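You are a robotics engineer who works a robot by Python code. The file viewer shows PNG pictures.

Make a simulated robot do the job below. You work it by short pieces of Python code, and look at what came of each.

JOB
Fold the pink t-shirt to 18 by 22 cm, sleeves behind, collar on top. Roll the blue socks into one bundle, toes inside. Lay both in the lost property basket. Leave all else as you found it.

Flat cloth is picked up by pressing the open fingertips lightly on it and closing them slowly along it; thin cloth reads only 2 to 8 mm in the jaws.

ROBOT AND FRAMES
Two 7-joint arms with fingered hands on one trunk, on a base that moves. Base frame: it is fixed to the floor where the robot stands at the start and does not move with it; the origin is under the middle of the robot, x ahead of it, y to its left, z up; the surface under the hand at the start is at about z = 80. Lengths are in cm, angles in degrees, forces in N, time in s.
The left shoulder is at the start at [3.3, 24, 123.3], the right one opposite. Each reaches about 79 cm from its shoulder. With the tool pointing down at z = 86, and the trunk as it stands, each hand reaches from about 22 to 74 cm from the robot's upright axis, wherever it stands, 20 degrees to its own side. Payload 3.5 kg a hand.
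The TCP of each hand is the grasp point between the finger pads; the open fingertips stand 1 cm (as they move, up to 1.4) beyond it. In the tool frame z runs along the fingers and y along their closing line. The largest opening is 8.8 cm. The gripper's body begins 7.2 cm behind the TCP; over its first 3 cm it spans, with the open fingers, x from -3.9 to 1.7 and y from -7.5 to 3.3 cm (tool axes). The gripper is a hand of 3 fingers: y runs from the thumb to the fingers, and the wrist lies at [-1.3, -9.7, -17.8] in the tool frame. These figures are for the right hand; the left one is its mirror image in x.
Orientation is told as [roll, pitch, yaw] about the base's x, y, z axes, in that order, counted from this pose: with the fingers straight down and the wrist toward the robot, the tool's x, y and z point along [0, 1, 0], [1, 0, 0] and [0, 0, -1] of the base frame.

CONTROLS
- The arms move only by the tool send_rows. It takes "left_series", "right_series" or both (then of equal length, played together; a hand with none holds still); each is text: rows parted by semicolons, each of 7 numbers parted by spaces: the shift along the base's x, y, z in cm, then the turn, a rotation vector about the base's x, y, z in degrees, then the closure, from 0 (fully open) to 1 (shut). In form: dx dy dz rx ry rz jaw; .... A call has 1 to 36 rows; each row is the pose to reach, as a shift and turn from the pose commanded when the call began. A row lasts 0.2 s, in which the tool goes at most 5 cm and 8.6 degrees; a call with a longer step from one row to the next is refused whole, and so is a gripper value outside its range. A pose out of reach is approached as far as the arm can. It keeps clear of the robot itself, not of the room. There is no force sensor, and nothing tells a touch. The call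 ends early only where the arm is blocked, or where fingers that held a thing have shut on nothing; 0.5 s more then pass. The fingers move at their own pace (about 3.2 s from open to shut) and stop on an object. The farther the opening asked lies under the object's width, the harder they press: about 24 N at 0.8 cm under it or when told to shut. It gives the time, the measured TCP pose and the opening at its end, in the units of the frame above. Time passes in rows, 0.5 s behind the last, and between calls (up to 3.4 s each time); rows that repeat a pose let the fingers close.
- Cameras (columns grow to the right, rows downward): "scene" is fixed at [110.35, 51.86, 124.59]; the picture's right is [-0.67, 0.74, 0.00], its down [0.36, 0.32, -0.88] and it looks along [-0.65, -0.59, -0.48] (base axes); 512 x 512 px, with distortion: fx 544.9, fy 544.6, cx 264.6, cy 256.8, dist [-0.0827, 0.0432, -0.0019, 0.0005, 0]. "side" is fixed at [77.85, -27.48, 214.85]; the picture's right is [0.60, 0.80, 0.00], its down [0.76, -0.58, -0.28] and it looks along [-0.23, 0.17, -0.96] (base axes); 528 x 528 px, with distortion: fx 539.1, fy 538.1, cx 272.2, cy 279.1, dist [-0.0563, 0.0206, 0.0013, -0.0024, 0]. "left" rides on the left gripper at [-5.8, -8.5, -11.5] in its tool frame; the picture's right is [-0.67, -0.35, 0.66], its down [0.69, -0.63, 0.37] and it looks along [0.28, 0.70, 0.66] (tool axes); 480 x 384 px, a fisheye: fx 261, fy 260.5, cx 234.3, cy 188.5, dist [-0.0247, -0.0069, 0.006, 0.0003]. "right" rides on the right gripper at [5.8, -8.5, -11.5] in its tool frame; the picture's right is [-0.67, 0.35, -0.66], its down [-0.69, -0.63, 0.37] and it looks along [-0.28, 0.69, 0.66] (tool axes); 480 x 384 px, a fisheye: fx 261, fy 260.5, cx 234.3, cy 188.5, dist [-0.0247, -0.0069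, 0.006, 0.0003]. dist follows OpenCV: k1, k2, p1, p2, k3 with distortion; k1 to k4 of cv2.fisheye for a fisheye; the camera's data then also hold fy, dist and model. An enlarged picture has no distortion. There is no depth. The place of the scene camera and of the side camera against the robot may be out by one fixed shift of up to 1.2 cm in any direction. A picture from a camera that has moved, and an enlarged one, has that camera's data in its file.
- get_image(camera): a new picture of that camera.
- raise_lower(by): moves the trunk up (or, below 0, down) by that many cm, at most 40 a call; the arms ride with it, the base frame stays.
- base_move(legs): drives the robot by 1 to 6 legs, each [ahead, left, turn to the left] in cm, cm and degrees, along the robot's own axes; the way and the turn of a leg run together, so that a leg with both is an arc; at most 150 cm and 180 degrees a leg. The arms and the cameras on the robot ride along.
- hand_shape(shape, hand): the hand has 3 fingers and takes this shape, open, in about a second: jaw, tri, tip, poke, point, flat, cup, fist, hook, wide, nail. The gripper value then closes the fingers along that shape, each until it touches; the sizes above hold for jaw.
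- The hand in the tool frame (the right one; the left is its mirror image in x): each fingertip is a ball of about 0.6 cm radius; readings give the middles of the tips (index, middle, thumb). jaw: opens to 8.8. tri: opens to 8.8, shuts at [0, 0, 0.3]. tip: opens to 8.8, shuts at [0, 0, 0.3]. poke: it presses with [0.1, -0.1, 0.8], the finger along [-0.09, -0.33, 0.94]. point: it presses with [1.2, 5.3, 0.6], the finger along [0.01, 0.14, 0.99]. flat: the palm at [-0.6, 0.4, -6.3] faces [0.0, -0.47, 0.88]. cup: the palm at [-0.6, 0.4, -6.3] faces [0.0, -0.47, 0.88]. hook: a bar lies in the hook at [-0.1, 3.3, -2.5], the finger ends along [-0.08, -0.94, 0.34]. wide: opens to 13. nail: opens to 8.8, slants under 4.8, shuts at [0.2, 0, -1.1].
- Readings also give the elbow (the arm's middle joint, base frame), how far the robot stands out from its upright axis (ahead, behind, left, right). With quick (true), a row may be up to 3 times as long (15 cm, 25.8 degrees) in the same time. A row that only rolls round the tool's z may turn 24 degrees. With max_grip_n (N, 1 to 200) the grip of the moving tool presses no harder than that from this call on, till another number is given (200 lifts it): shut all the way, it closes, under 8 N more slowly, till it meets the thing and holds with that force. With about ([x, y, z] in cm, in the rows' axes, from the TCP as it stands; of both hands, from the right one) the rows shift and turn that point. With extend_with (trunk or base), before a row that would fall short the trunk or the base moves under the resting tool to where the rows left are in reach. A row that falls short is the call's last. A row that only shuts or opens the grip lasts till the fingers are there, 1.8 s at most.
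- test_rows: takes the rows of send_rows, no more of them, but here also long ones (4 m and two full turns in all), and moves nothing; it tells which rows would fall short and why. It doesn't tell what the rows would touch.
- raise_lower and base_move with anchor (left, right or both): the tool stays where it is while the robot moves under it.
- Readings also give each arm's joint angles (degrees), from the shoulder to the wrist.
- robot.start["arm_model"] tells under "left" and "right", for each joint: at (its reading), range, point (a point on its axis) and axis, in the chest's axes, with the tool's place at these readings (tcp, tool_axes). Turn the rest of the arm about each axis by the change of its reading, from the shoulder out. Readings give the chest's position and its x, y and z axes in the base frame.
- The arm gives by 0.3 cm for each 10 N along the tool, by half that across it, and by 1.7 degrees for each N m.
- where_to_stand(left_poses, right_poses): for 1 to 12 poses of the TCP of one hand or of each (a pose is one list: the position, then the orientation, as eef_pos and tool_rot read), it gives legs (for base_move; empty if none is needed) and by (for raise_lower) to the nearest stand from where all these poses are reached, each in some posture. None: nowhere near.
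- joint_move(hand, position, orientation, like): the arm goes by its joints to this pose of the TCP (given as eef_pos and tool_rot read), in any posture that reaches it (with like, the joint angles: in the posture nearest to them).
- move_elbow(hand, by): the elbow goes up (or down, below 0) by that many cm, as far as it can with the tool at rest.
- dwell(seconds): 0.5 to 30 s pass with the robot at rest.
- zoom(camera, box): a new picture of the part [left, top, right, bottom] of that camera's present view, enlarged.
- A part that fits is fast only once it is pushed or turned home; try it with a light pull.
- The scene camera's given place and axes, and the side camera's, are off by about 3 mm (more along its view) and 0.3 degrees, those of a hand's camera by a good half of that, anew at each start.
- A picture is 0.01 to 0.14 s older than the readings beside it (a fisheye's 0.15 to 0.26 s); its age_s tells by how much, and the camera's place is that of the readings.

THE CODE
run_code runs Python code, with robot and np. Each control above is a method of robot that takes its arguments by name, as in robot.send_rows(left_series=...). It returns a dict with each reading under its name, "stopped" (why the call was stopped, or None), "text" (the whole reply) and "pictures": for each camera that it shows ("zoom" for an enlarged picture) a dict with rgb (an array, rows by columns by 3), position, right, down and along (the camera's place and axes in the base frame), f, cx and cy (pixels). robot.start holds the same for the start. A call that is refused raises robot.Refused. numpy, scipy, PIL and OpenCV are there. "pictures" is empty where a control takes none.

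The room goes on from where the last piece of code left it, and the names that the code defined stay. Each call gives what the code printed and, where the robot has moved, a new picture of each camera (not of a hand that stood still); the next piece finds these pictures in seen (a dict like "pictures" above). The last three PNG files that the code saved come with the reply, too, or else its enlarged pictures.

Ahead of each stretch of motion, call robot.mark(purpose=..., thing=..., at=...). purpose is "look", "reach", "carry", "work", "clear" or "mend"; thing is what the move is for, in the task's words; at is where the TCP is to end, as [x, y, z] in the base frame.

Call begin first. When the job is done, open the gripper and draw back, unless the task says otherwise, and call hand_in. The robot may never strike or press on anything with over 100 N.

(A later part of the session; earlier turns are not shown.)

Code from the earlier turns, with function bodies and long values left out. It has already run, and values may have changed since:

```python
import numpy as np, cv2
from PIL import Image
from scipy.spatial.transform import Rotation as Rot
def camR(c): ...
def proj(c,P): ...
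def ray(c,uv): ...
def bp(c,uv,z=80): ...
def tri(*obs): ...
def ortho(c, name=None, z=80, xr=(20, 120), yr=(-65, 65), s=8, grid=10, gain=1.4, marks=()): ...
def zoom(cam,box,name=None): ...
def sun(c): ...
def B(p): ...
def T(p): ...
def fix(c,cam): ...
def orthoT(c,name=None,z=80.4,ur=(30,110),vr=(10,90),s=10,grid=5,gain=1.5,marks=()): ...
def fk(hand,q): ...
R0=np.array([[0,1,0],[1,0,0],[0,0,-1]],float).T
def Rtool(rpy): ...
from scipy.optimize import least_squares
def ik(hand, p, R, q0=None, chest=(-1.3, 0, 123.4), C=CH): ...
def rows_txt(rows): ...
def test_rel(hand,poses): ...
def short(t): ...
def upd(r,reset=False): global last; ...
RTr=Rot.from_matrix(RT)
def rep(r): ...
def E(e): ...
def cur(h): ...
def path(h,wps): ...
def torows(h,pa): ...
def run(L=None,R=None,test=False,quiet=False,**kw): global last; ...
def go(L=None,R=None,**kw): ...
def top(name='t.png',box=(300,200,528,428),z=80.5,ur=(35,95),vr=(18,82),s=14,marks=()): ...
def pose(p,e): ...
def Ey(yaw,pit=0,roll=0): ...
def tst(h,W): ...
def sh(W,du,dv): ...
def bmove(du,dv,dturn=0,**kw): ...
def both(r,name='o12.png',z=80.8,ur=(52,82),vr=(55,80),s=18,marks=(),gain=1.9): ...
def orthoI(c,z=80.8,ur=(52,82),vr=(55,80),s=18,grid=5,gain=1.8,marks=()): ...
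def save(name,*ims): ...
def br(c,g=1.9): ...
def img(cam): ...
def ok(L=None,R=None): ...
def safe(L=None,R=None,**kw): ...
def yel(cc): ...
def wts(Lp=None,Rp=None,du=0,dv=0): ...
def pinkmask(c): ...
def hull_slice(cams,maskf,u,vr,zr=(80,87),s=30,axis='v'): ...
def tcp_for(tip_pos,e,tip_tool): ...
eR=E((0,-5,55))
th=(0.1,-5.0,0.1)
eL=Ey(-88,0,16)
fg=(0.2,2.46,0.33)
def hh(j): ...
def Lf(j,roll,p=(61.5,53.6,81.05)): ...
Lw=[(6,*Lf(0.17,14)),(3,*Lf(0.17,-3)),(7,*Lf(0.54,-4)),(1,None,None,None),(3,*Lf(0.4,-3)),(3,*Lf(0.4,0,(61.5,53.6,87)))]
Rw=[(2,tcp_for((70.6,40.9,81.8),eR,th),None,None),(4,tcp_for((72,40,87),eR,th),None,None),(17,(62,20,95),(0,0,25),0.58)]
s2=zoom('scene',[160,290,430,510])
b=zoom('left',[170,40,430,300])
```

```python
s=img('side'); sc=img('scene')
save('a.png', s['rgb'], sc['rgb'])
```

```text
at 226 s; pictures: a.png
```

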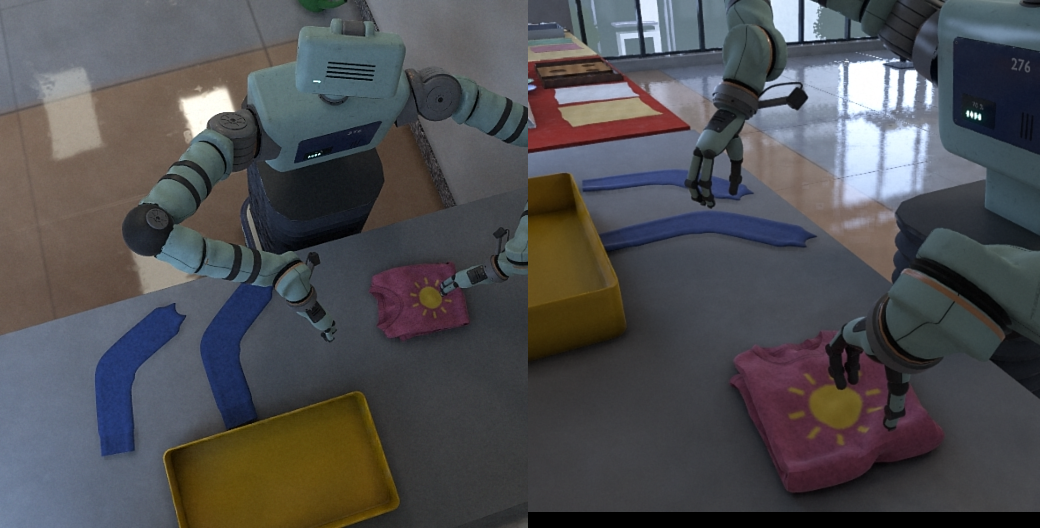

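```python
c=top('t.png',box=(70,250,310,490),z=80.3,ur=(35,90),vr=(-48,24),s=13)
c2=fix(zoom('scene',(30,130,310,300),'s.png'),'scene')
print(R0)
```

```text
[[ 0.  1.  0.]
 [ 1.  0.  0.]
 [ 0.  0. -1.]]
at 226 s; pictures: t.png, s.png
```

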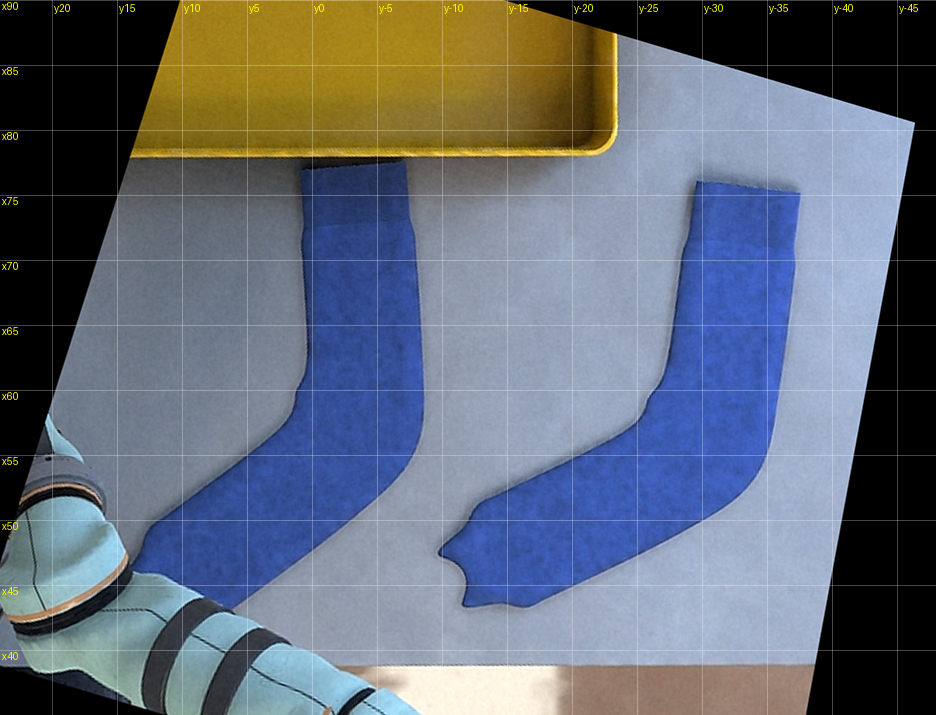

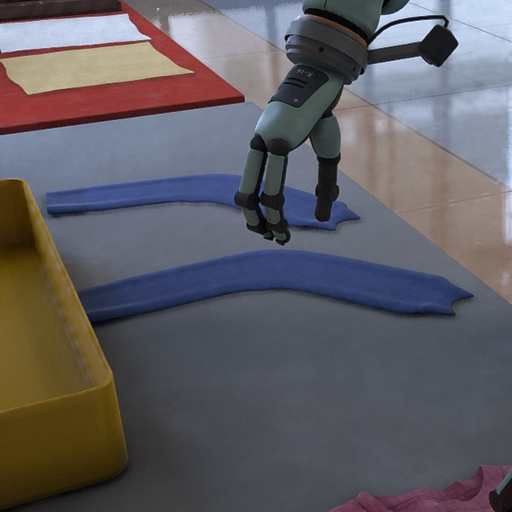

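```python
a=zoom('side',(135,290,205,360)); b=zoom('scene',(235,205,305,275)); d=zoom('scene',(45,200,125,280))
save('a.png',br(a,1.5),br(b,1.6),br(d,1.6))
for j in robot.start['arm_model']['right']['joints'] if 'joints' in robot.start['arm_model']['right'] else [robot.start['arm_model']['right']]: print(j)
```

```text
{'at': [32.12, 9.62, 5.84, 111.52, 53.0, -129.02, 52.08], 'range': [[-66.0, 170.0], [-23.0, 147.0], [-147.0, 147.0], [2.0, 144.0], [-164.0, 164.0], [-164.0, 164.0], [-172.0, 172.0]], 'point': [[3.75, -17.26, 0.12], [4.81, -23.9, 0.41], [9.59, -25.01, -7.18], [23.18, -27.43, -23.36], [30.95, -26.81, -17.77], [42.53, -24.9, -2.27], [46.09, -24.91, -6.46]], 'axis': [[-0.0006, -0.9552, 0.2959], [-0.8459, -0.1573, -0.5095], [0.5287, -0.1226, -0.8399], [-0.0167, -0.9908, 0.1341], [0.5955, 0.0978, 0.7974], [0.8446, -0.5318, 0.0617], [0.6476, -0.0004, -0.762]], 'slides': [False, False, False, False, False, False, False], 'tcp': [53.24, -23.65, -19.45], 'tool_axes': [[-0.0003, 1.0, -0.0008], [0.9983, 0.0004, 0.0587], [0.0587, -0.0008, -0.9983]]}
at 226 s; pictures: a.png
```

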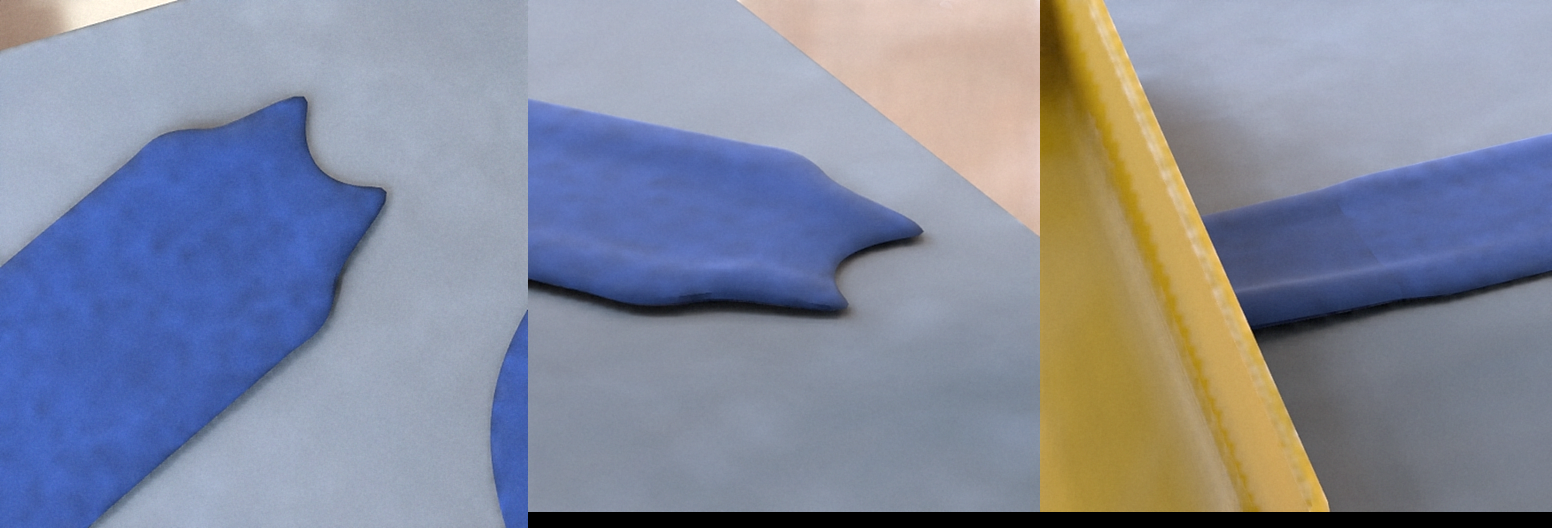

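```python
sa=fix(zoom('side',(90,290,200,400)),'side'); sb=fix(zoom('scene',(175,165,245,235)),'scene')
sc1=fix(zoom('side',(85,400,155,470)),'side'); sd=fix(zoom('scene',(45,170,105,230)),'scene')
save('a.png',br(sa,1.5),br(sb,1.6)); save('b.png',br(sc1,1.5),br(sd,1.6))
b=fix(b,'scene')
for z in (80,80.5,81):
    print(z,[T(bp(b,p,z)).round(1) for p in [(921-528,232),(846-528,308)]])
```

```text
80 [array([40.7, 11.3, 80. ]), array([44.3, 14. , 80. ])]
80.5 [array([41.2, 12.1, 80.5]), array([44.8, 14.8, 80.5])]
81 [array([41.7, 13. , 81. ]), array([45.2, 15.7, 81. ])]
at 226 s; pictures: a.png, b.png
```

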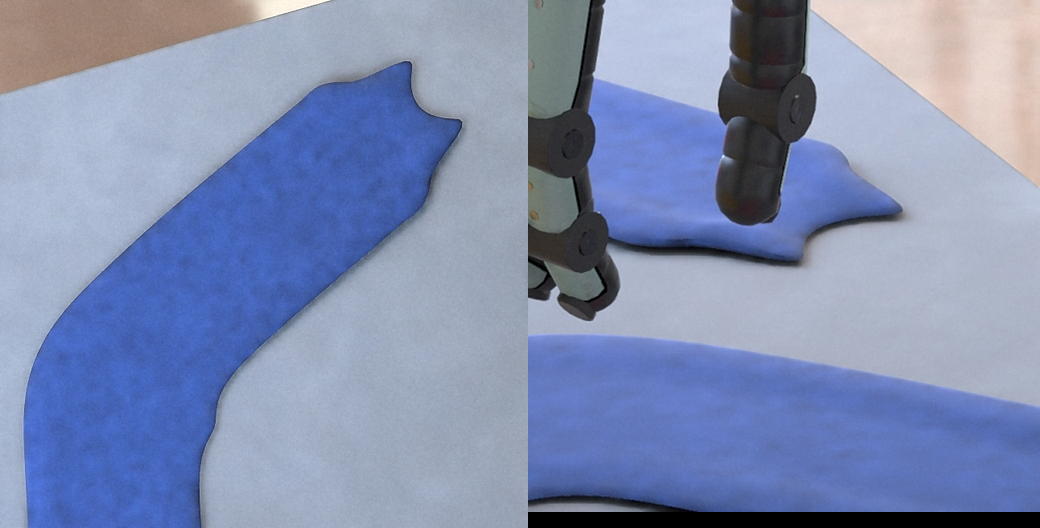

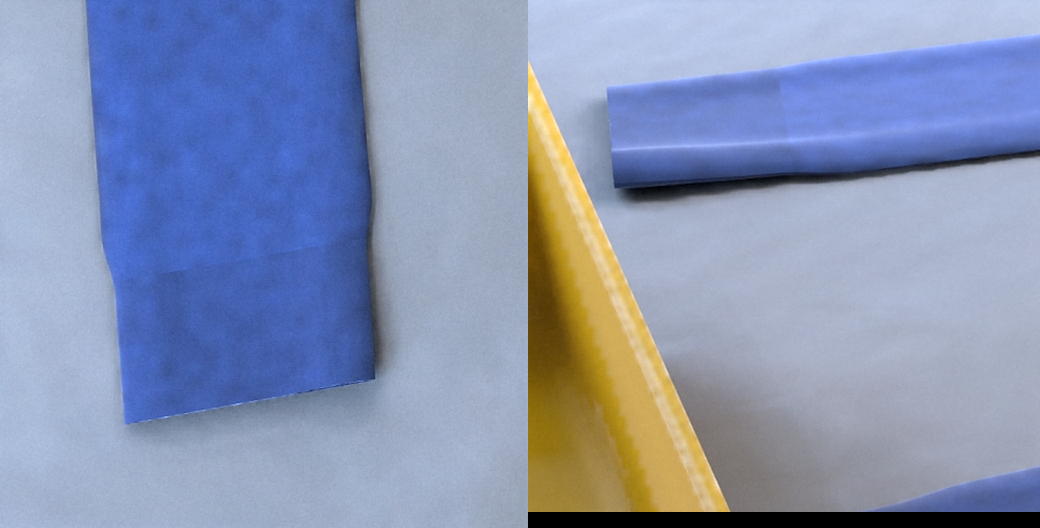

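```python
for o in [((sa,(410,63)),(sb,(901-528,210))),((sa,(461,121)),(sb,(801-528,260))),((sc1,(126,424)),(sd,(607-528,87))),((sc1,(375,379)),(sd,(615-528,187)))]:
    P,e=tri(*o); print(T(P).round(2),e)
# outlines
import cv2
def bluemask(c):
    r=c['rgb'].astype(float); return (r[...,2]>1.55*r[...,0])&(r[...,2]>1.3*r[...,1])&(r[...,2]>35)
def outlines(c,z=80.5,minarea=800):
    m=bluemask(c).astype(np.uint8); m=cv2.morphologyEx(m,cv2.MORPH_OPEN,np.ones((3,3),np.uint8))
    cs,_=cv2.findContours(m,cv2.RETR_EXTERNAL,cv2.CHAIN_APPROX_NONE)
    return [np.array([T(bp(c,p[0],z))[:2] for p in k[::2]]) for k in cs if cv2.contourArea(k)>minarea]
cc=fix(zoom('side',(70,250,310,490)),'side')
O=outlines(cc); print([ (len(o),o.mean(0).round(1)) for o in O])
OA=max(O,key=lambda o:o[:,1].mean()); OB=min(O,key=lambda o:o[:,1].mean())
from scipy.spatial import cKDTree
kb=cKDTree(OB); A_=OA[OA[:,0]>48]
def tr(x,P): 
    c_,s_=np.cos(np.radians(x[2])),np.sin(np.radians(x[2])); return (P-[60,-4])@np.array([[c_,s_],[-s_,c_]])+[60,-4]+x[:2]
s_=least_squares(lambda x:kb.query(tr(x,A_))[0],[-1,-27,-8],loss='soft_l1',f_scale=0.3); XAB=s_.x; print(XAB,np.abs(s_.fun).mean())
def inv(x,P):
    c_,s_=np.cos(np.radians(-x[2])),np.sin(np.radians(-x[2])); return (np.array(P)-[60,-4]-x[:2])@np.array([[c_,s_],[-s_,c_]])+[60,-4]
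print(cv2.approxPolyDP(OB.astype(np.float32)[:,None],0.3,True)[:,0].round(1).tolist())
print(inv(XAB,cv2.approxPolyDP(OB.astype(np.float32)[:,None],0.3,True)[:,0]).round(1).tolist())
```

```text
[ 43.45 -11.43  80.65] [0.19, 0.19]
[47.34 -9.59 80.53] [0.17, 0.17]
[ 75.12 -37.38  80.67] [0.17, 0.17]
[ 76.06 -29.4   80.78] [0.17, 0.17]
[(400, array([ 59.2, -26.7])), (372, array([60.2, -0.1]))]
[ -1.3567008  -27.07564815 -10.78872928] 0.08200011449018033
[[43.5, -11.600000381469727], [43.599998474121094, -17.0], [48.5, -27.200000762939453], [52.0, -32.79999923706055], [54.79999923706055, -34.79999923706055], [58.900001525878906, -35.70000076293945], [69.19999694824219, -37.099998474121094], [75.19999694824219, -37.400001525878906], [76.19999694824219, -29.600000381469727], [62.70000076293945, -27.399999618530273], [60.599998474121094, -26.700000762939453], [58.20000076293945, -25.399999618530273], [56.70000076293945, -23.799999237060547], [51.5, -13.0], [47.70000076293945, -9.800000190734863], [45.900001525878906, -11.699999809265137]]
[[41.5, 12.3], [42.6, 7.0], [49.3, -2.1], [53.8, -7.0], [56.9, -8.4], [61.2, -8.5], [71.5, -7.9], [77.5, -7.1], [76.9, 0.7], [63.3, 0.3], [61.1, 0.6], [58.5, 1.5], [56.8, 2.8], [49.6, 12.4], [45.3, 14.9], [43.9, 12.6]]
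at 226 s; pictures: 461_zoom.png
```

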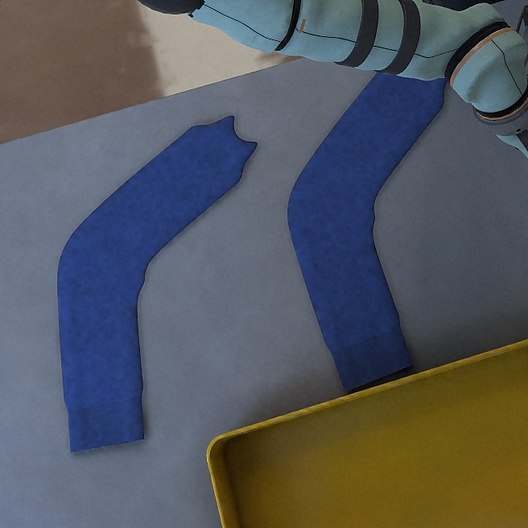

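```python
def dirv(a): return np.array([np.cos(np.radians(a)),np.sin(np.radians(a))])
eL=np.array([48.7,12.7]); nL=dirv(68); eR=np.array([71,0.55]); nR=dirv(70)
gL0=eL-1.7*nL; gL1=eL-3.1*nL; gR0=eR-1.7*nR; gR1=eR-3.1*nR
tL=tr(XAB,gL1); tR=tr(XAB,gR1); ch=(tR-tL)/np.linalg.norm(tR-tL); nB=np.array([-ch[1],ch[0]])
D=-((OB-tL)@nB).min(); print(gL1,gR1,tL,tR,nB,D,OB[((OB-tL)@nB).argmin()])
print(wts([((*gL0,81),Ey(-112)),((*gL1,97),Ey(-112))],[((*gR0,81),Ey(70)),((*gR1,97),Ey(70))],0,-42))
for du,dv in [(0,-72),(-2,-74)]:
    print(wts([((*tL,82),Ey(-123)),((*(tL-D*nB),95),Ey(-123))],[((*tR,82),Ey(59)),((*(tR-D*nB),95),Ey(59))],du,dv))
q=last['left_joint angles']; print(q,last['right_joint angles'])
for p,e in [((gL0[0]-14.5,gL0[1]+8,81),Ey(-112)),((gL1[0]-14.5,gL1[1]+8,97),Ey(-112)),((*(tL-D*nB-[14.5,-40]),95),Ey(-123)),((*(tL-[14.5,-40]),82),Ey(-123))]:
    r_=ik('left',np.array(p),e.as_matrix()@R0,q,chest=(2.7,0,113.2)); q=r_[0]; print('L',r_)
q=last['right_joint angles']
for p,e in [((gR0[0]-14.5,gR0[1]+8,81),Ey(70)),((gR1[0]-14.5,gR1[1]+8,97),Ey(70)),((*(tR-D*nB-[14.5,-40]),95),Ey(59)),((*(tR-[14.5,-40]),82),Ey(59))]:
    r_=ik('right',np.array(p),e.as_matrix()@R0,q,chest=(2.7,0,113.2)); q=r_[0]; print('R',r_)
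```

```text
[47.53871956  9.82573005] [69.93973756 -2.36304712] [ 48.99029513 -15.16169723] [ 68.71376094 -31.32823033] [0.63392228 0.77339676] 11.74844493270939 [ 52.01433683 -32.83109155]
legs: [] by: -10.0
legs: [] by: -10.0
legs: [] by: -10.0
[52.5, 70.8, -47.1, 103.6, 128.2, -73.9, -33.6] [119.9, 71.4, -116.6, 128.5, 68.8, -46.3, 87.4]
L (array([ 37.,  69., -54., 120., 120., -73., -46.]), 0.0, array([ 21.,  50., 105.]))
L (array([ 56.,  79., -47., 131., 143., -81., -31.]), 0.0, array([ 22.,  51., 114.]))
L (array([ 54.,  76., -49., 141., 139., -80., -31.]), 0.0, array([ 23.,  50., 112.]))
L (array([ 38.,  74., -52., 114., 134., -85., -62.]), 0.0, array([ 20.,  51., 107.]))
R (array([ 79.,  22., -85.,  66., 105., -42.,  -4.]), 0.01, array([ 38., -25., 108.]))
R (array([ 94.,  34., -81.,  80., 116., -55.,   6.]), 0.0, array([ 38., -28., 118.]))
R (array([ 89.,  50., -81., 113.,  89., -55.,  45.]), 0.0, array([ 36., -37., 117.]))
R (array([ 80.,  22., -85.,  75.,  83., -44.,  28.]), 0.0, array([ 38., -25., 108.]))
at 226 s; pictures: scene, side
```

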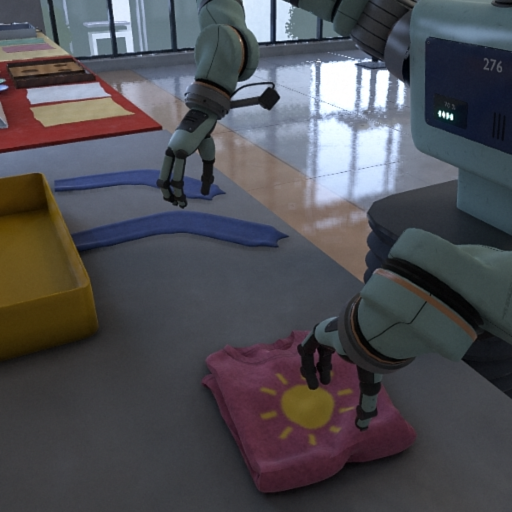

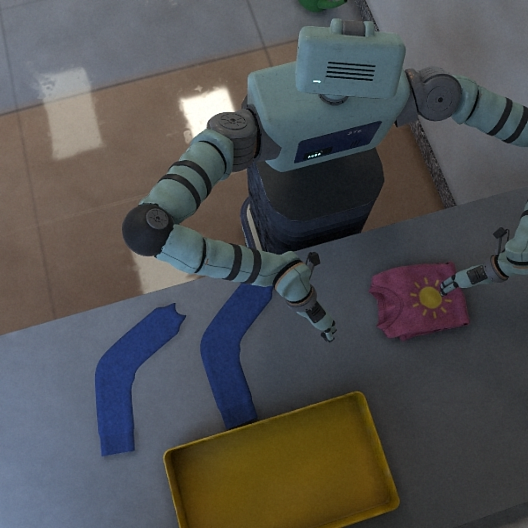

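```python
robot.mark(purpose='reach',thing='blue sock',at=B([*gL0,81]).round(1).tolist())
r=bmove(-0.3,-41.5)
WL=[(7,(*gL0,84.0),Ey(-112),0.58)]; WR=[(7,(*(gR0+[-0.5,-0.5]),85.5),Ey(66),0.58)]
WL=[(8,(*gL0,83.5),Ey(-112),0.58)]; WR=[(8,(*gR0,84),Ey(70),0.58)]
go(WL,WR,test=True)
```

```text
t 228.4 stopped None
  left [60.96 15.57 87.26] [  0.1  -0.1 -87.8] open 5.41 elbow [ 38.  42. 107.] q [ 52.  71. -47. 104. 128. -74. -34.] tips [[-0.48, 3.27, 0.3], [1.0, 3.29, 0.38], [-0.04, -3.29, 0.25]]
  right [ 61.67 -21.34  95.11] [-0.   0.1 25.1] open 3.72 elbow [ 42. -49. 127.] q [ 120.   71. -117.  128.   69.  -46.   87.] tips [[0.47, 2.45, 0.43], [-0.93, 2.46, 0.35], [0.0, -2.44, 0.17]]
  base [14.8 -6.9] 0.0 chest [ 16.9  -6.6 113.2] [-20.9, 24.5]
left rows 8 max step 1.77 3.0
right rows 8 max step 3.09 5.6
every row is in reach
at 228 s; pictures: scene, right, left, side
```

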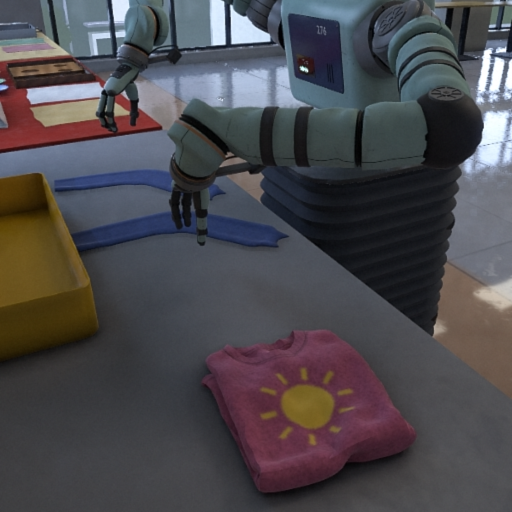

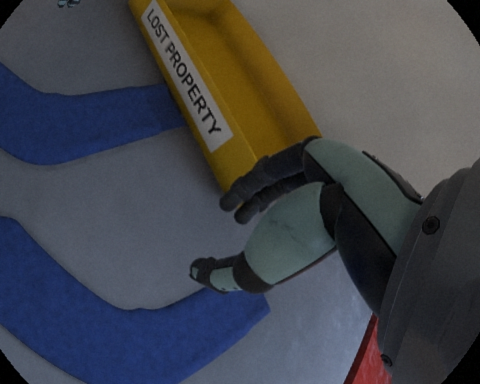

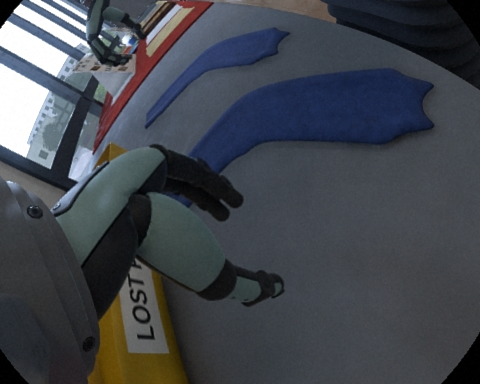

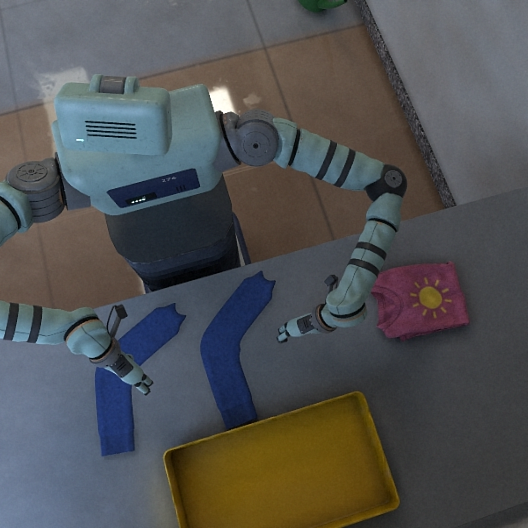

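```python
OAf=inv(XAB,OB)
for cam in ('left','right'):
    c=seen[cam]; 
    os_=outlines(c,80.65,300)
    P=np.vstack(os_); kk=cKDTree(np.vstack([OAf,OB])); d_,i_=kk.query(P); 
    cp=T(c['position']); near=np.linalg.norm(P-cp[:2],axis=1)<25
    Pn=P[(d_<1.2)&near]
    s2=least_squares(lambda x:kk.query(Pn+x)[0],[0,0],loss='soft_l1',f_scale=0.2); print(cam,len(Pn),s2.x.round(2),np.abs(s2.fun).mean().round(2))
WL=[(8,(*gL0,83.0),Ey(-112),0.58),(3,(*gL0,80.85),None,None),(9,(*gL1,80.85),None,1),(8,(*gL1,96),None,None)]
WR=[(8,(*gR0,83.5),Ey(70),0.58),(3,(*gR0,80.85),None,None),(9,(*gR1,80.85),None,1),(8,(*gR1,96),None,None)]
go(WL,WR,test=True)
```

```text
left 175 [-0.95 -0.45] 0.17
right 347 [-0.25 -0.41] 0.25
left rows 28 max step 2.87 3.0
right rows 28 max step 4.94 5.6
every row is in reach
at 228 s; pictures: scene, side
```

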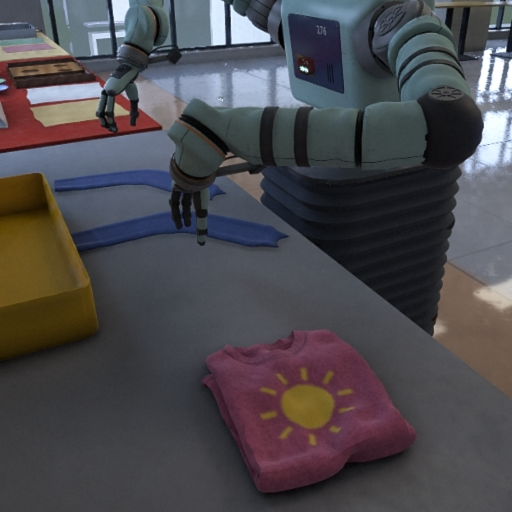

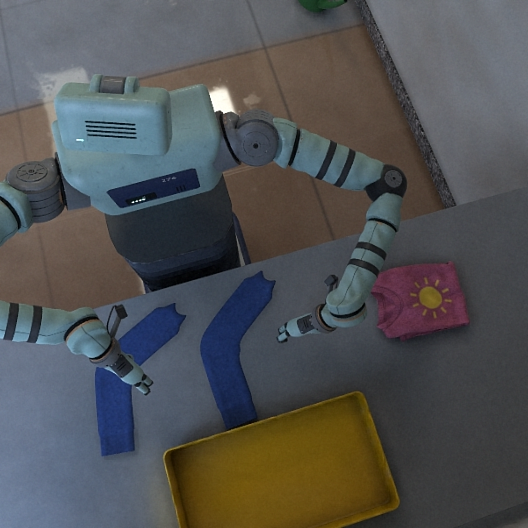

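```python
o_=np.array([0.4,0.4])
robot.mark(purpose='reach',thing='blue sock',at=B([*(gL0+o_),83.2]).round(1).tolist())
WL=[(9,(*(gL0+o_),83.2),Ey(-112),0.58)]
WR=[(9,(*(gR0+[0,0.4]),83.5),Ey(70),0.58)]
r=safe(WL,WR)
```

```text
t 230.7 stopped None
  left [48.48 11.39 83.29] [   0.2    0.2 -111.8] open 3.69 elbow [ 36.  43. 105.] q [ 44.  71. -50. 123. 123. -75. -41.] tips [[-0.53, 2.4, 0.31], [0.95, 2.38, 0.37], [0.01, -2.47, 0.23]]
  right [70.47 -0.73 83.47] [ 0.4  0.  70.1] open 3.72 elbow [ 53. -32. 113.] q [ 96.  27. -98.  71. 119. -34.  -9.] tips [[0.47, 2.45, 0.43], [-0.93, 2.46, 0.35], [0.0, -2.44, 0.17]]
  base [14.8 -6.9] 0.0 chest [ 17.   -6.8 113.2] [-20.9, 24.5]
at 231 s; pictures: scene, right, left, side
```

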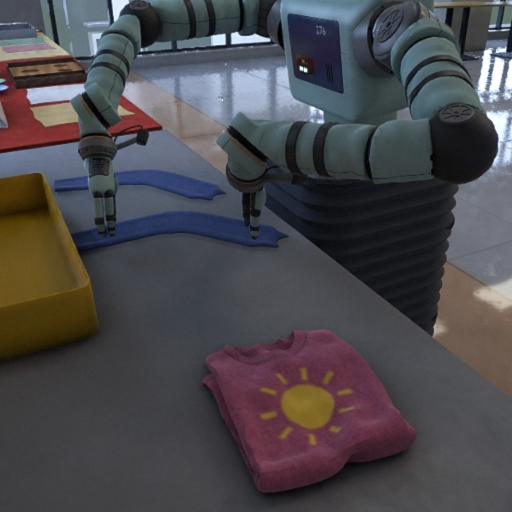

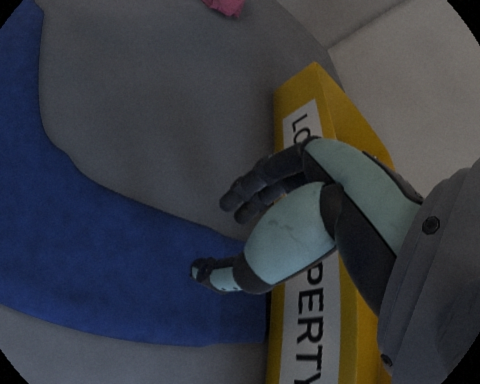

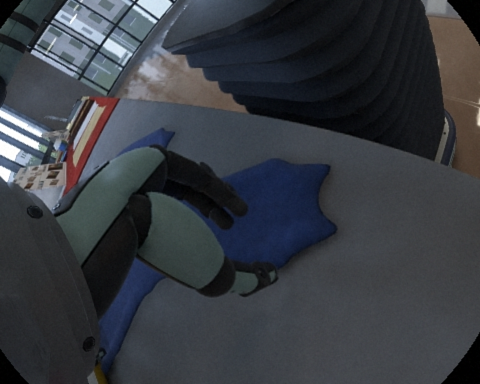

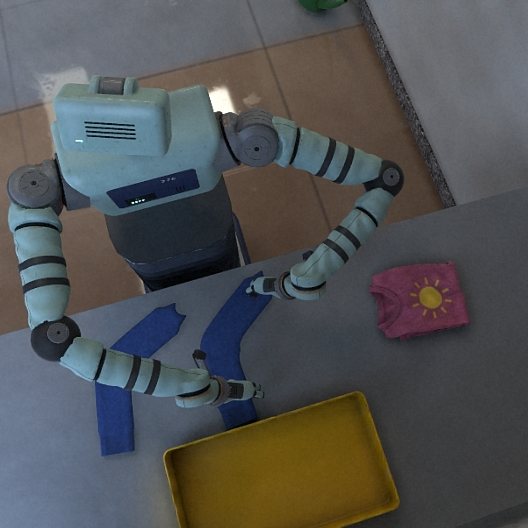

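```python
def tipsT(h):
    R_=Rot.from_euler('xyz',last[h+'_tool_rot'],degrees=True).as_matrix()@R0
    return np.array([T(np.array(last[h+'_eef_pos'])+R_@np.array(t)) for t in last[h+'_fingertips']])
ims=[]
for h in ('left','right'):
    c=img(h); tp=tipsT(h); print(h,tp.round(2))
    P=np.vstack(outlines(c,80.65,300)); kk=cKDTree(OAf); d_,_=kk.query(P); cp=T(c['position'])
    Pn=P[(d_<1.2)&(np.linalg.norm(P-cp[:2],axis=1)<20)]
    s2=least_squares(lambda x:kk.query(Pn+x)[0],[0,0],loss='soft_l1',f_scale=0.2); print(h,len(Pn),s2.x.round(2),np.abs(s2.fun).mean().round(2))
    ctr=tp.mean(0)
    orthoT(c,h+'.png',z=80.65,ur=(round(ctr[0])-10,round(ctr[0])+10),vr=(round(ctr[1])-10,round(ctr[1])+10),s=24,gain=2,marks=[(t[0],t[1]) for t in tp])
save('a.png',np.array(Image.open('left.png')),np.array(Image.open('right.png')))
```

```text
left [[47.1   9.36 82.97]
 [48.48  8.82 82.92]
 [49.41 13.68 83.07]]
left 148 [-0.51  0.14] 0.28
right [[70.86  1.73 83.04]
 [72.18  1.27 83.11]
 [69.64 -3.03 83.3 ]]
right 337 [ 0.19 -0.27] 0.21
at 231 s; pictures: left.png, right.png, a.png
```

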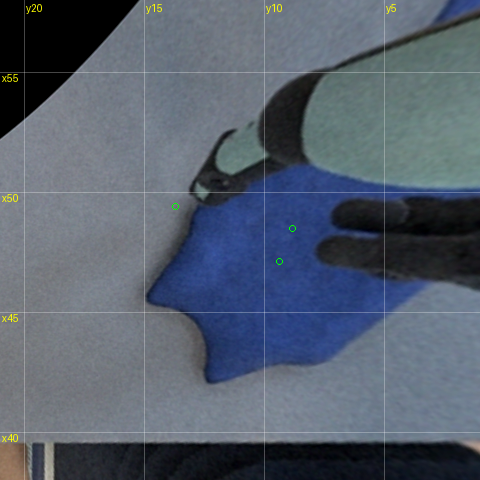

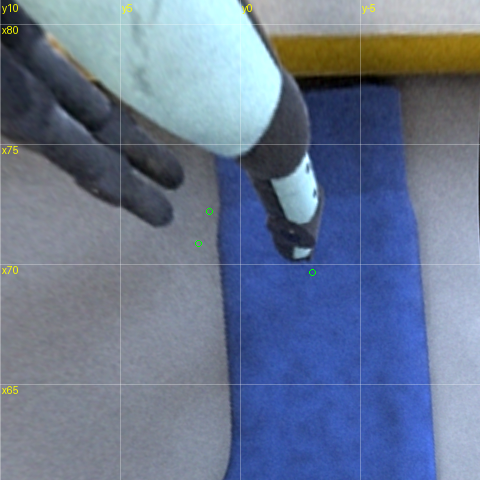

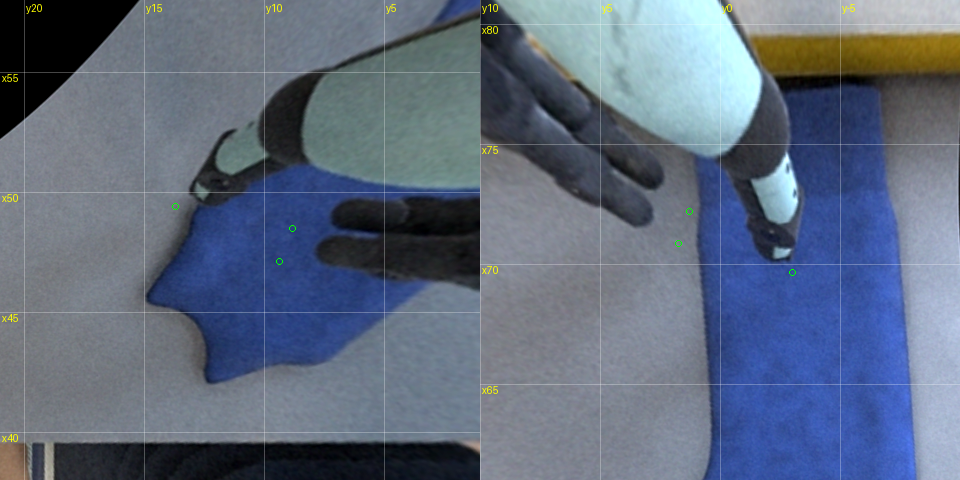

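```python
gL0a=gL0+[0.4,0.4]; gL1a=gL1+[0.4,0.4]; gR0a=gR0+[0,0.6]; gR1a=gR1+[0,0.6]
robot.mark(purpose='reach',thing='blue sock',at=B([*gL1a,80.85]).round(1).tolist())
WL=[(3,(*gL0a,80.85),None,None),(9,(*gL1a,80.85),None,1),(2,None,None,None)]
WR=[(3,(*gR0a,80.85),None,None),(9,(*gR1a,80.85),None,1),(2,None,None,None)]
r=safe(WL,WR,max_grip_n=20)
robot.mark(purpose='carry',thing='blue sock',at=B([*gL1a,96]).round(1).tolist())
r=safe([(7,(*(gL1a+[0.2,-1]),96),None,None)],[(7,(*(gR1a+[-0.7,-0.7]),96),None,None)])
```

```text
t 234.9 stopped None
  left [47.92 10.02 81.11] [ 2.000e-01  1.000e-01 -1.118e+02] open 0.0 elbow [ 36.  42. 103.] q [ 43.  68. -52. 122. 118. -73. -40.] tips [[-0.44, 0.4, 0.39], [0.92, 0.49, 0.38], [0.18, 0.1, 0.19]]
  right [69.92 -1.91 80.94] [ 0.2 -0.2 70. ] open 0.42 elbow [ 53. -33. 111.] q [ 93.  28. -99.  72. 115. -32.  -9.] tips [[0.93, 0.48, 0.24], [-0.92, 0.69, 0.37], [0.13, -0.52, 0.13]]
  base [14.8 -6.9] 0.0 chest [ 16.8  -6.9 113.2] [-20.9, 24.5]
t 237.0 stopped None
  left [48.06  9.08 96.07] [   0.2    0.2 -111.8] open 0.0 elbow [ 38.  42. 112.] q [ 61.  77. -46. 130. 140. -81. -26.] tips [[-0.57, 0.05, 0.31], [0.97, 0.34, 0.46], [0.18, 0.08, 0.0]]
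  right [69.24 -2.64 95.99] [ 0.3 -0.2 70.1] open 0.23 elbow [ 52. -36. 122.] q [109.  39. -96.  84. 126. -42.  -1.] tips [[0.43, 0.52, 0.25], [-1.06, 0.6, 0.25], [-0.04, -0.55, 0.1]]
  base [14.8 -6.9] 0.0 chest [ 16.9  -6.8 113.2] [-20.9, 24.5]
at 237 s; pictures: scene, right, left, side
```

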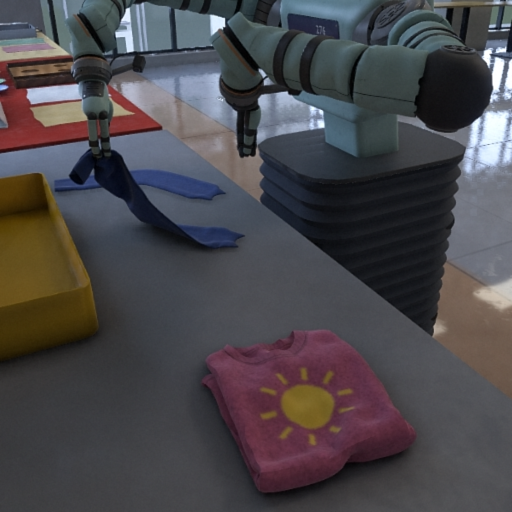

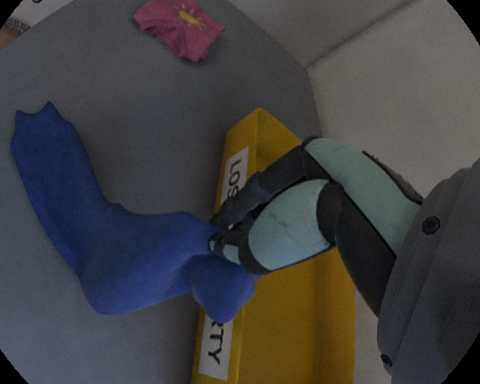

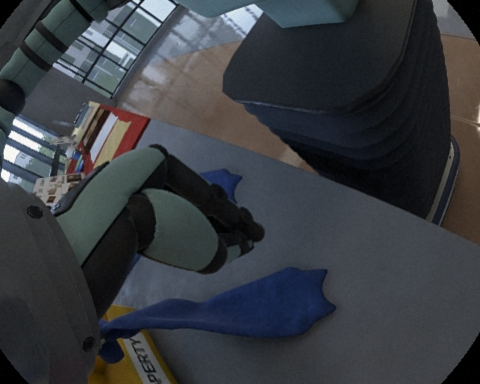

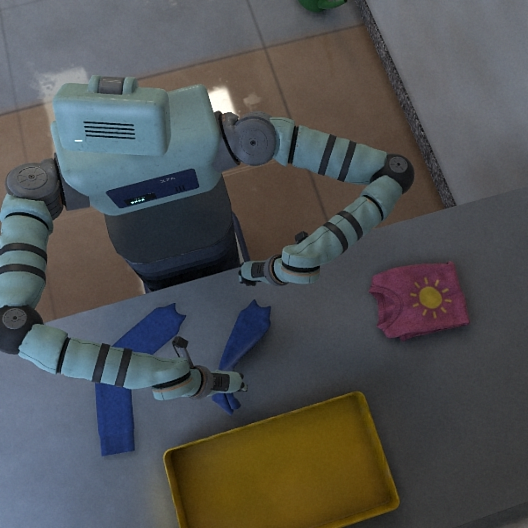

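```python
c=top('t.png',box=(170,270,330,430),z=80.65,ur=(38,80),vr=(-15,22),s=16)
cl=img('left'); orthoT(cl,'l.png',z=80.65,ur=(38,66),vr=(-8,20),s=22,gain=2)
z1=fix(zoom('scene',(60,140,260,260)),'scene'); save('a.png',br(z1,1.7))
```

```text
at 238 s; pictures: t.png, l.png, a.png
```

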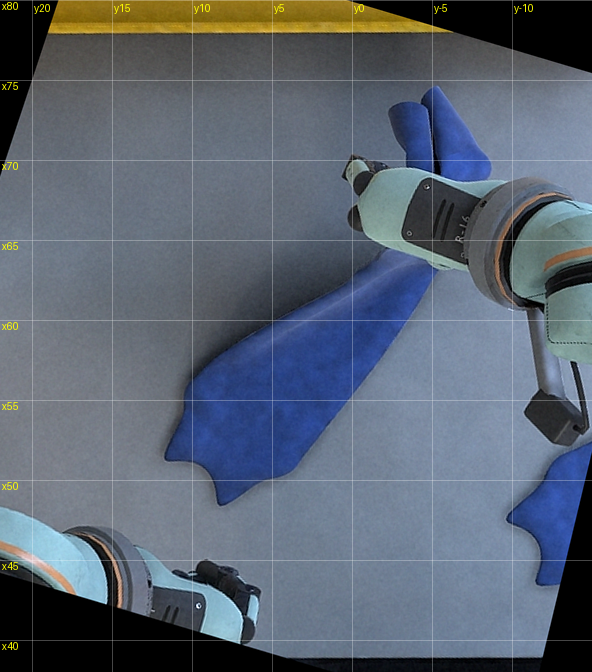

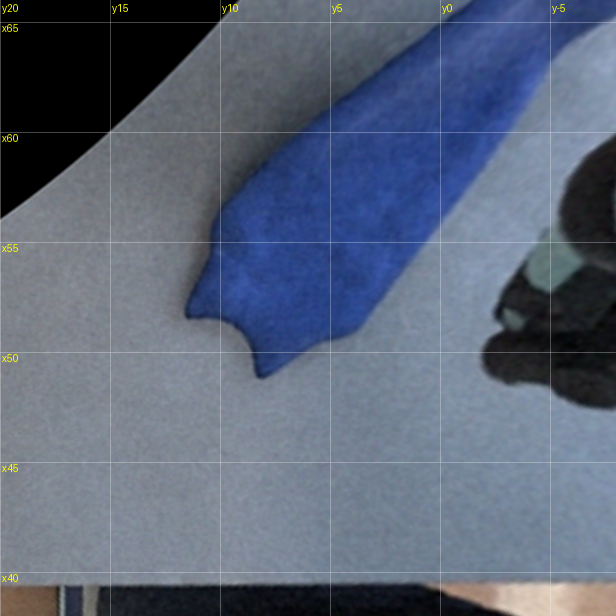

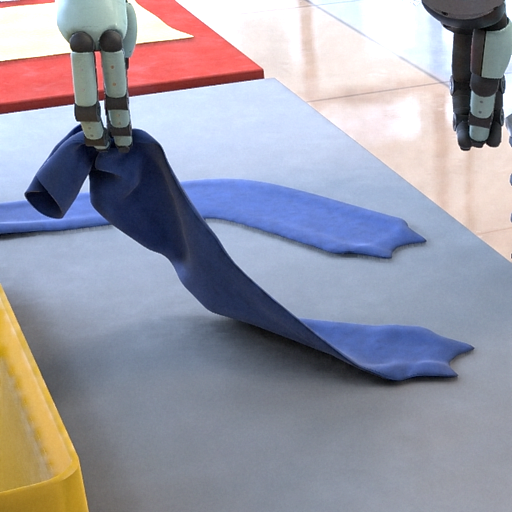

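```python
def Et(yaw,tilt): return Rot.from_euler('z',yaw,degrees=True)*Rot.from_euler('y',-tilt,degrees=True)
def jfor(sep): return float(np.clip(1-(sep/2-0.6)/4.38,0,1))
def wp_thumb(n,p,yaw,tilt,j): return (n,tcp_for(p,Et(yaw,tilt),(0,-hh(j),0.2)),Et(yaw,tilt),j)
def wp_fing(n,p,yaw,tilt,j): return (n,tcp_for(p,Et(yaw,tilt),(0,hh(j),0.36)),Et(yaw,tilt),j)
e2=np.array([55.3,10.3]); n2=dirv(77); y2=-103
W=[wp_thumb(6,(*(e2+1.0*n2),83.0),y2,7,0.54),wp_thumb(3,(*(e2+1.0*n2),80.45),y2,7,0.54),wp_thumb(5,(*(e2-0.8*n2),80.45),y2,11,0.78),wp_thumb(5,(*(e2-2.6*n2),80.45),y2,16,1.0),(2,None,None,None)]
for w in W[:-1]: print(np.round(w[1],2), (np.array(w[1])+w[2].as_matrix()@R0@[0,hh(w[3]),0.36]).round(2))
robot.mark(purpose='mend',thing='blue sock',at=B(W[3][1]).round(1).tolist())
r=safe(W,None)
```

```text
[54.95  8.77 83.52] [54.35  6.2  83.48]
[54.95  8.77 80.97] [54.35  6.2  80.93]
[54.78  8.06 80.94] [54.42  6.5  80.89]
[54.6   7.26 80.81] [54.45  6.6  80.63]
t 242.6 stopped None
  left [54.6   7.11 80.93] [   0.   -15.9 -103. ] open 0.44 elbow [ 37.  39. 100.] q [ 41.  58. -46. 104. 132. -71. -53.] tips [[-0.66, 0.68, 0.29], [0.88, 0.69, 0.19], [-0.05, 0.1, -0.12]]
  right [69.25 -2.63 95.94] [ 0.3 -0.2 70.1] open 0.23 elbow [ 52. -36. 122.] q [109.  39. -96.  84. 126. -42.  -1.] tips [[0.43, 0.52, 0.25], [-1.06, 0.6, 0.25], [-0.04, -0.55, 0.1]]
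  base [14.8 -6.9] 0.0 chest [ 16.9  -6.8 113.2] [-20.9, 24.5]
at 243 s; pictures: scene, left, side
```

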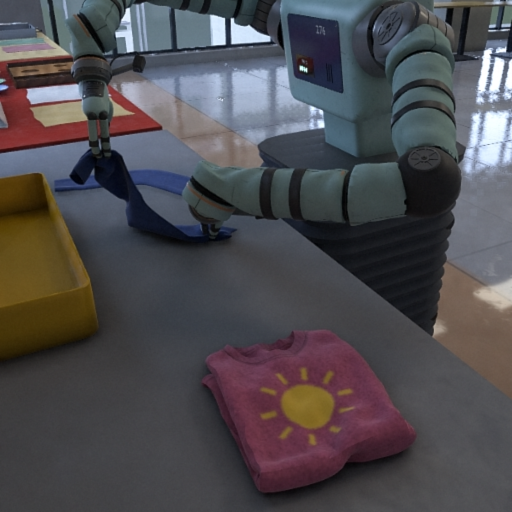

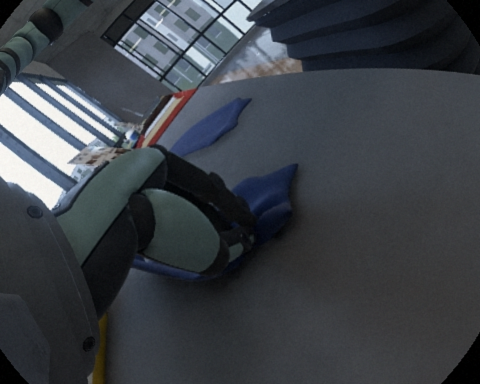

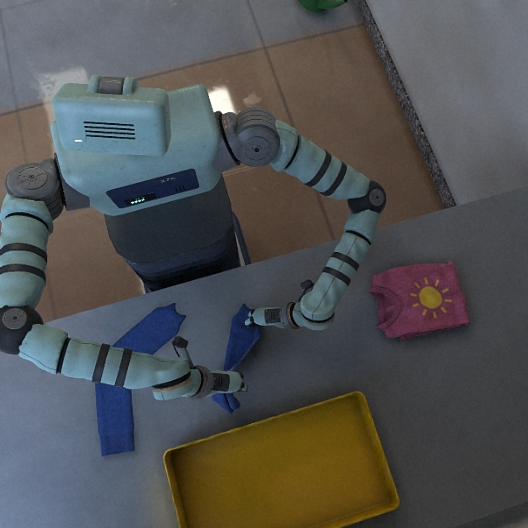

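```python
robot.mark(purpose='carry',thing='blue sock',at=B([48.4,9,96]).round(1).tolist())
r=safe([(3,(53.2,7.6,86),None,None),(5,(48.4,9.0,96),Et(-112,5),None)],None)
```

```text
t 245.0 stopped None
  left [48.35  8.86 96.08] [   0.    -4.7 -111.8] open 0.34 elbow [ 38.  43. 111.] q [ 57.  76. -42. 128. 143. -81. -31.] tips [[-0.93, 0.52, 0.33], [0.93, 0.77, 0.4], [-0.22, 0.16, -0.11]]
  right [69.24 -2.66 95.95] [ 0.3 -0.2 70.1] open 0.23 elbow [ 52. -36. 121.] q [109.  39. -96.  84. 126. -42.  -1.] tips [[0.43, 0.52, 0.25], [-1.06, 0.6, 0.25], [-0.04, -0.55, 0.1]]
  base [14.8 -6.9] 0.0 chest [ 16.9  -6.8 113.2] [-20.9, 24.5]
at 245 s; pictures: scene, left, side
```

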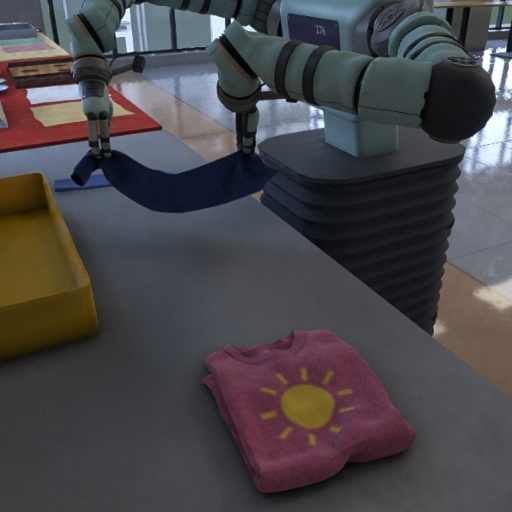

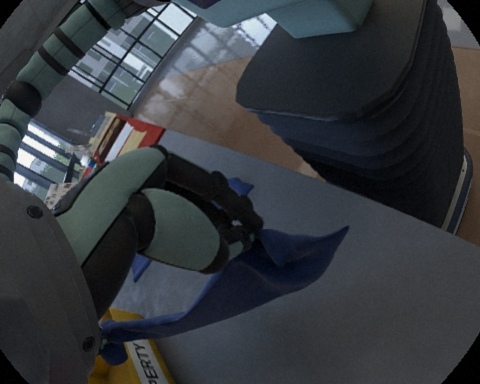

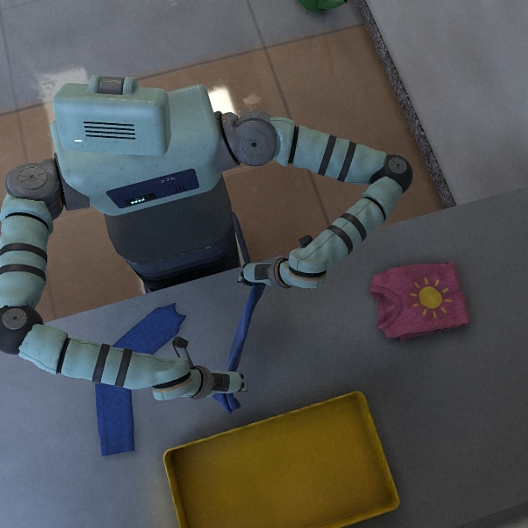

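```python
z1=fix(zoom('scene',(60,120,290,250)),'scene'); cr=img('right')
pL=np.array([48.35,8.86]); pR=np.array([69.24,-2.66]); d=(pR-pL)/np.linalg.norm(pR-pL); nrm=np.array([-d[1],d[0],0])
def onplane(c,uv):
    w=T(ray(c,uv)); p=T(c['position']); t=((np.r_[pL,0]-p)@nrm)/(w@nrm); P=p+t*w; return np.array([(P[:2]-pL)@d,P[2]])
# rectified view in the hanging plane
S=np.arange(-10,34,0.05); Z=np.arange(100,80,-0.05)
SS,ZZ=np.meshgrid(S,Z); P=np.stack([pL[0]+SS*d[0],pL[1]+SS*d[1],ZZ],-1).reshape(-1,3)
uv=np.array(proj(z1,RTr.apply(P))).reshape(len(Z),len(S),2).astype(np.float32)
im=cv2.remap(br(z1,1.8),uv[...,0],uv[...,1],cv2.INTER_LINEAR).copy()
for s in range(-10,34,5): cv2.line(im,(int((s+10)*20),0),(int((s+10)*20),400),(255,255,0),1); cv2.putText(im,str(s),(int((s+10)*20)+2,12),0,0.4,(255,255,0))
for z in range(80,100,5): cv2.line(im,(0,int((100-z)*20)),(880,int((100-z)*20)),(255,255,0),1); cv2.putText(im,str(z),(2,int((100-z)*20)-2),0,0.4,(255,255,0))
save('a.png',im); save('b.png',br(cr,2))
print('B in chord frame',np.c_[(cv2.approxPolyDP(OB.astype(np.float32)[:,None],0.3,True)[:,0]-tL)@ch,(cv2.approxPolyDP(OB.astype(np.float32)[:,None],0.3,True)[:,0]-tL)@nB].round(1).tolist(),np.linalg.norm(tR-tL),np.linalg.norm(pR-pL))
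```

```text
B in chord frame [[-6.5, -0.7], [-3.0, -4.8], [7.2, -9.6], [13.5, -11.7], [16.9, -11.5], [20.7, -9.6], [29.5, -4.1], [34.4, -0.6], [30.2, 6.1], [18.4, -0.8], [16.3, -1.6], [13.6, -2.1], [11.5, -1.8], [0.6, 3.3], [-4.4, 3.4], [-4.6, 0.7]] 25.502390010613826 23.855869298770056
at 245 s; pictures: a.png, b.png
```

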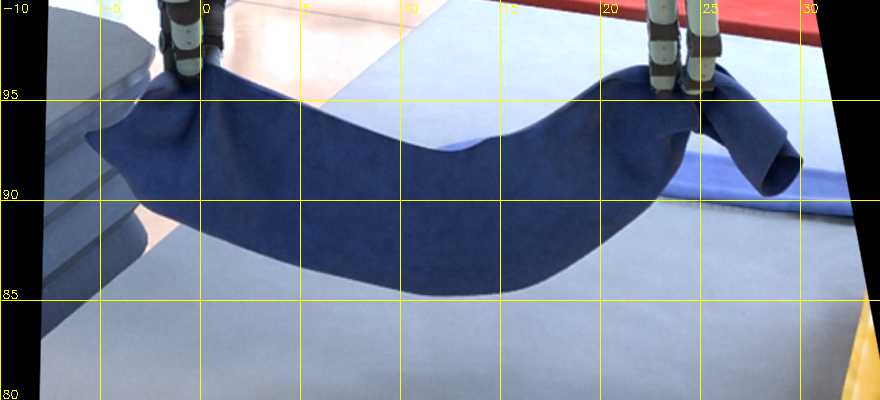

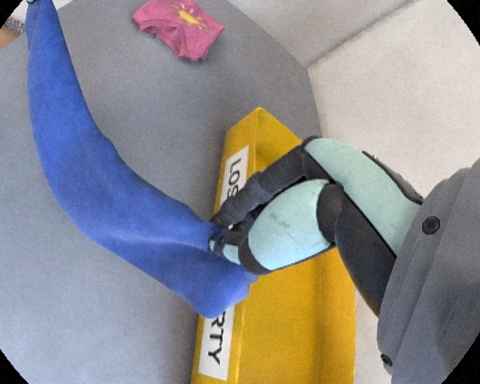

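```python
robot.mark(purpose='carry',thing='blue sock',at=B([*tL,82]).round(1).tolist())
r=bmove(-2.0,-30.5)
def cp(s,n,z): return (*(tL+s*ch+n*nB),z)
def lay(s0,s1,yaw,sg,zend):
    W=[(4,cp(s0,-12.6,93.2),Et(yaw,0),None),(2,cp(s0,-12.0,91.3),Et(yaw,sg*3),None),(4,cp((s0+s1)/2,-5.2,89.3),Et(yaw,sg*18),None),(3,cp(s1,-1.4,85.5),Et(yaw,sg*22),None),(3,cp(s1,0.2,zend),Et(yaw,sg*18),None)]
    return W
WL=lay(0.9,0.2,-123,1,82.4); WR=lay(25.5,25.3,59,-0.8,82.4)
go(WL,WR,test=True)
```

```text
t 247.6 stopped None
  left [ 46.35 -21.41  95.98] [   0.   -5. -112.] open 0.34 elbow [ 36.  12. 111.] q [ 57.  76. -42. 128. 143. -81. -31.] tips [[-0.93, 0.52, 0.33], [0.93, 0.77, 0.4], [-0.22, 0.16, -0.11]]
  right [ 67.18 -32.95  95.91] [ 0.3 -0.1 69.9] open 0.23 elbow [ 50. -66. 121.] q [109.  39. -96.  84. 126. -42.  -1.] tips [[0.43, 0.52, 0.25], [-1.06, 0.6, 0.25], [-0.04, -0.55, 0.1]]
  base [ 12.7 -37.3] -0.4 chest [ 14.9 -37.  113.2] [-21.0, 24.5]
left rows 16 max step 2.59 3.8
right rows 16 max step 4.2 3.0
every row is in reach
at 248 s; pictures: scene, right, left, side
```

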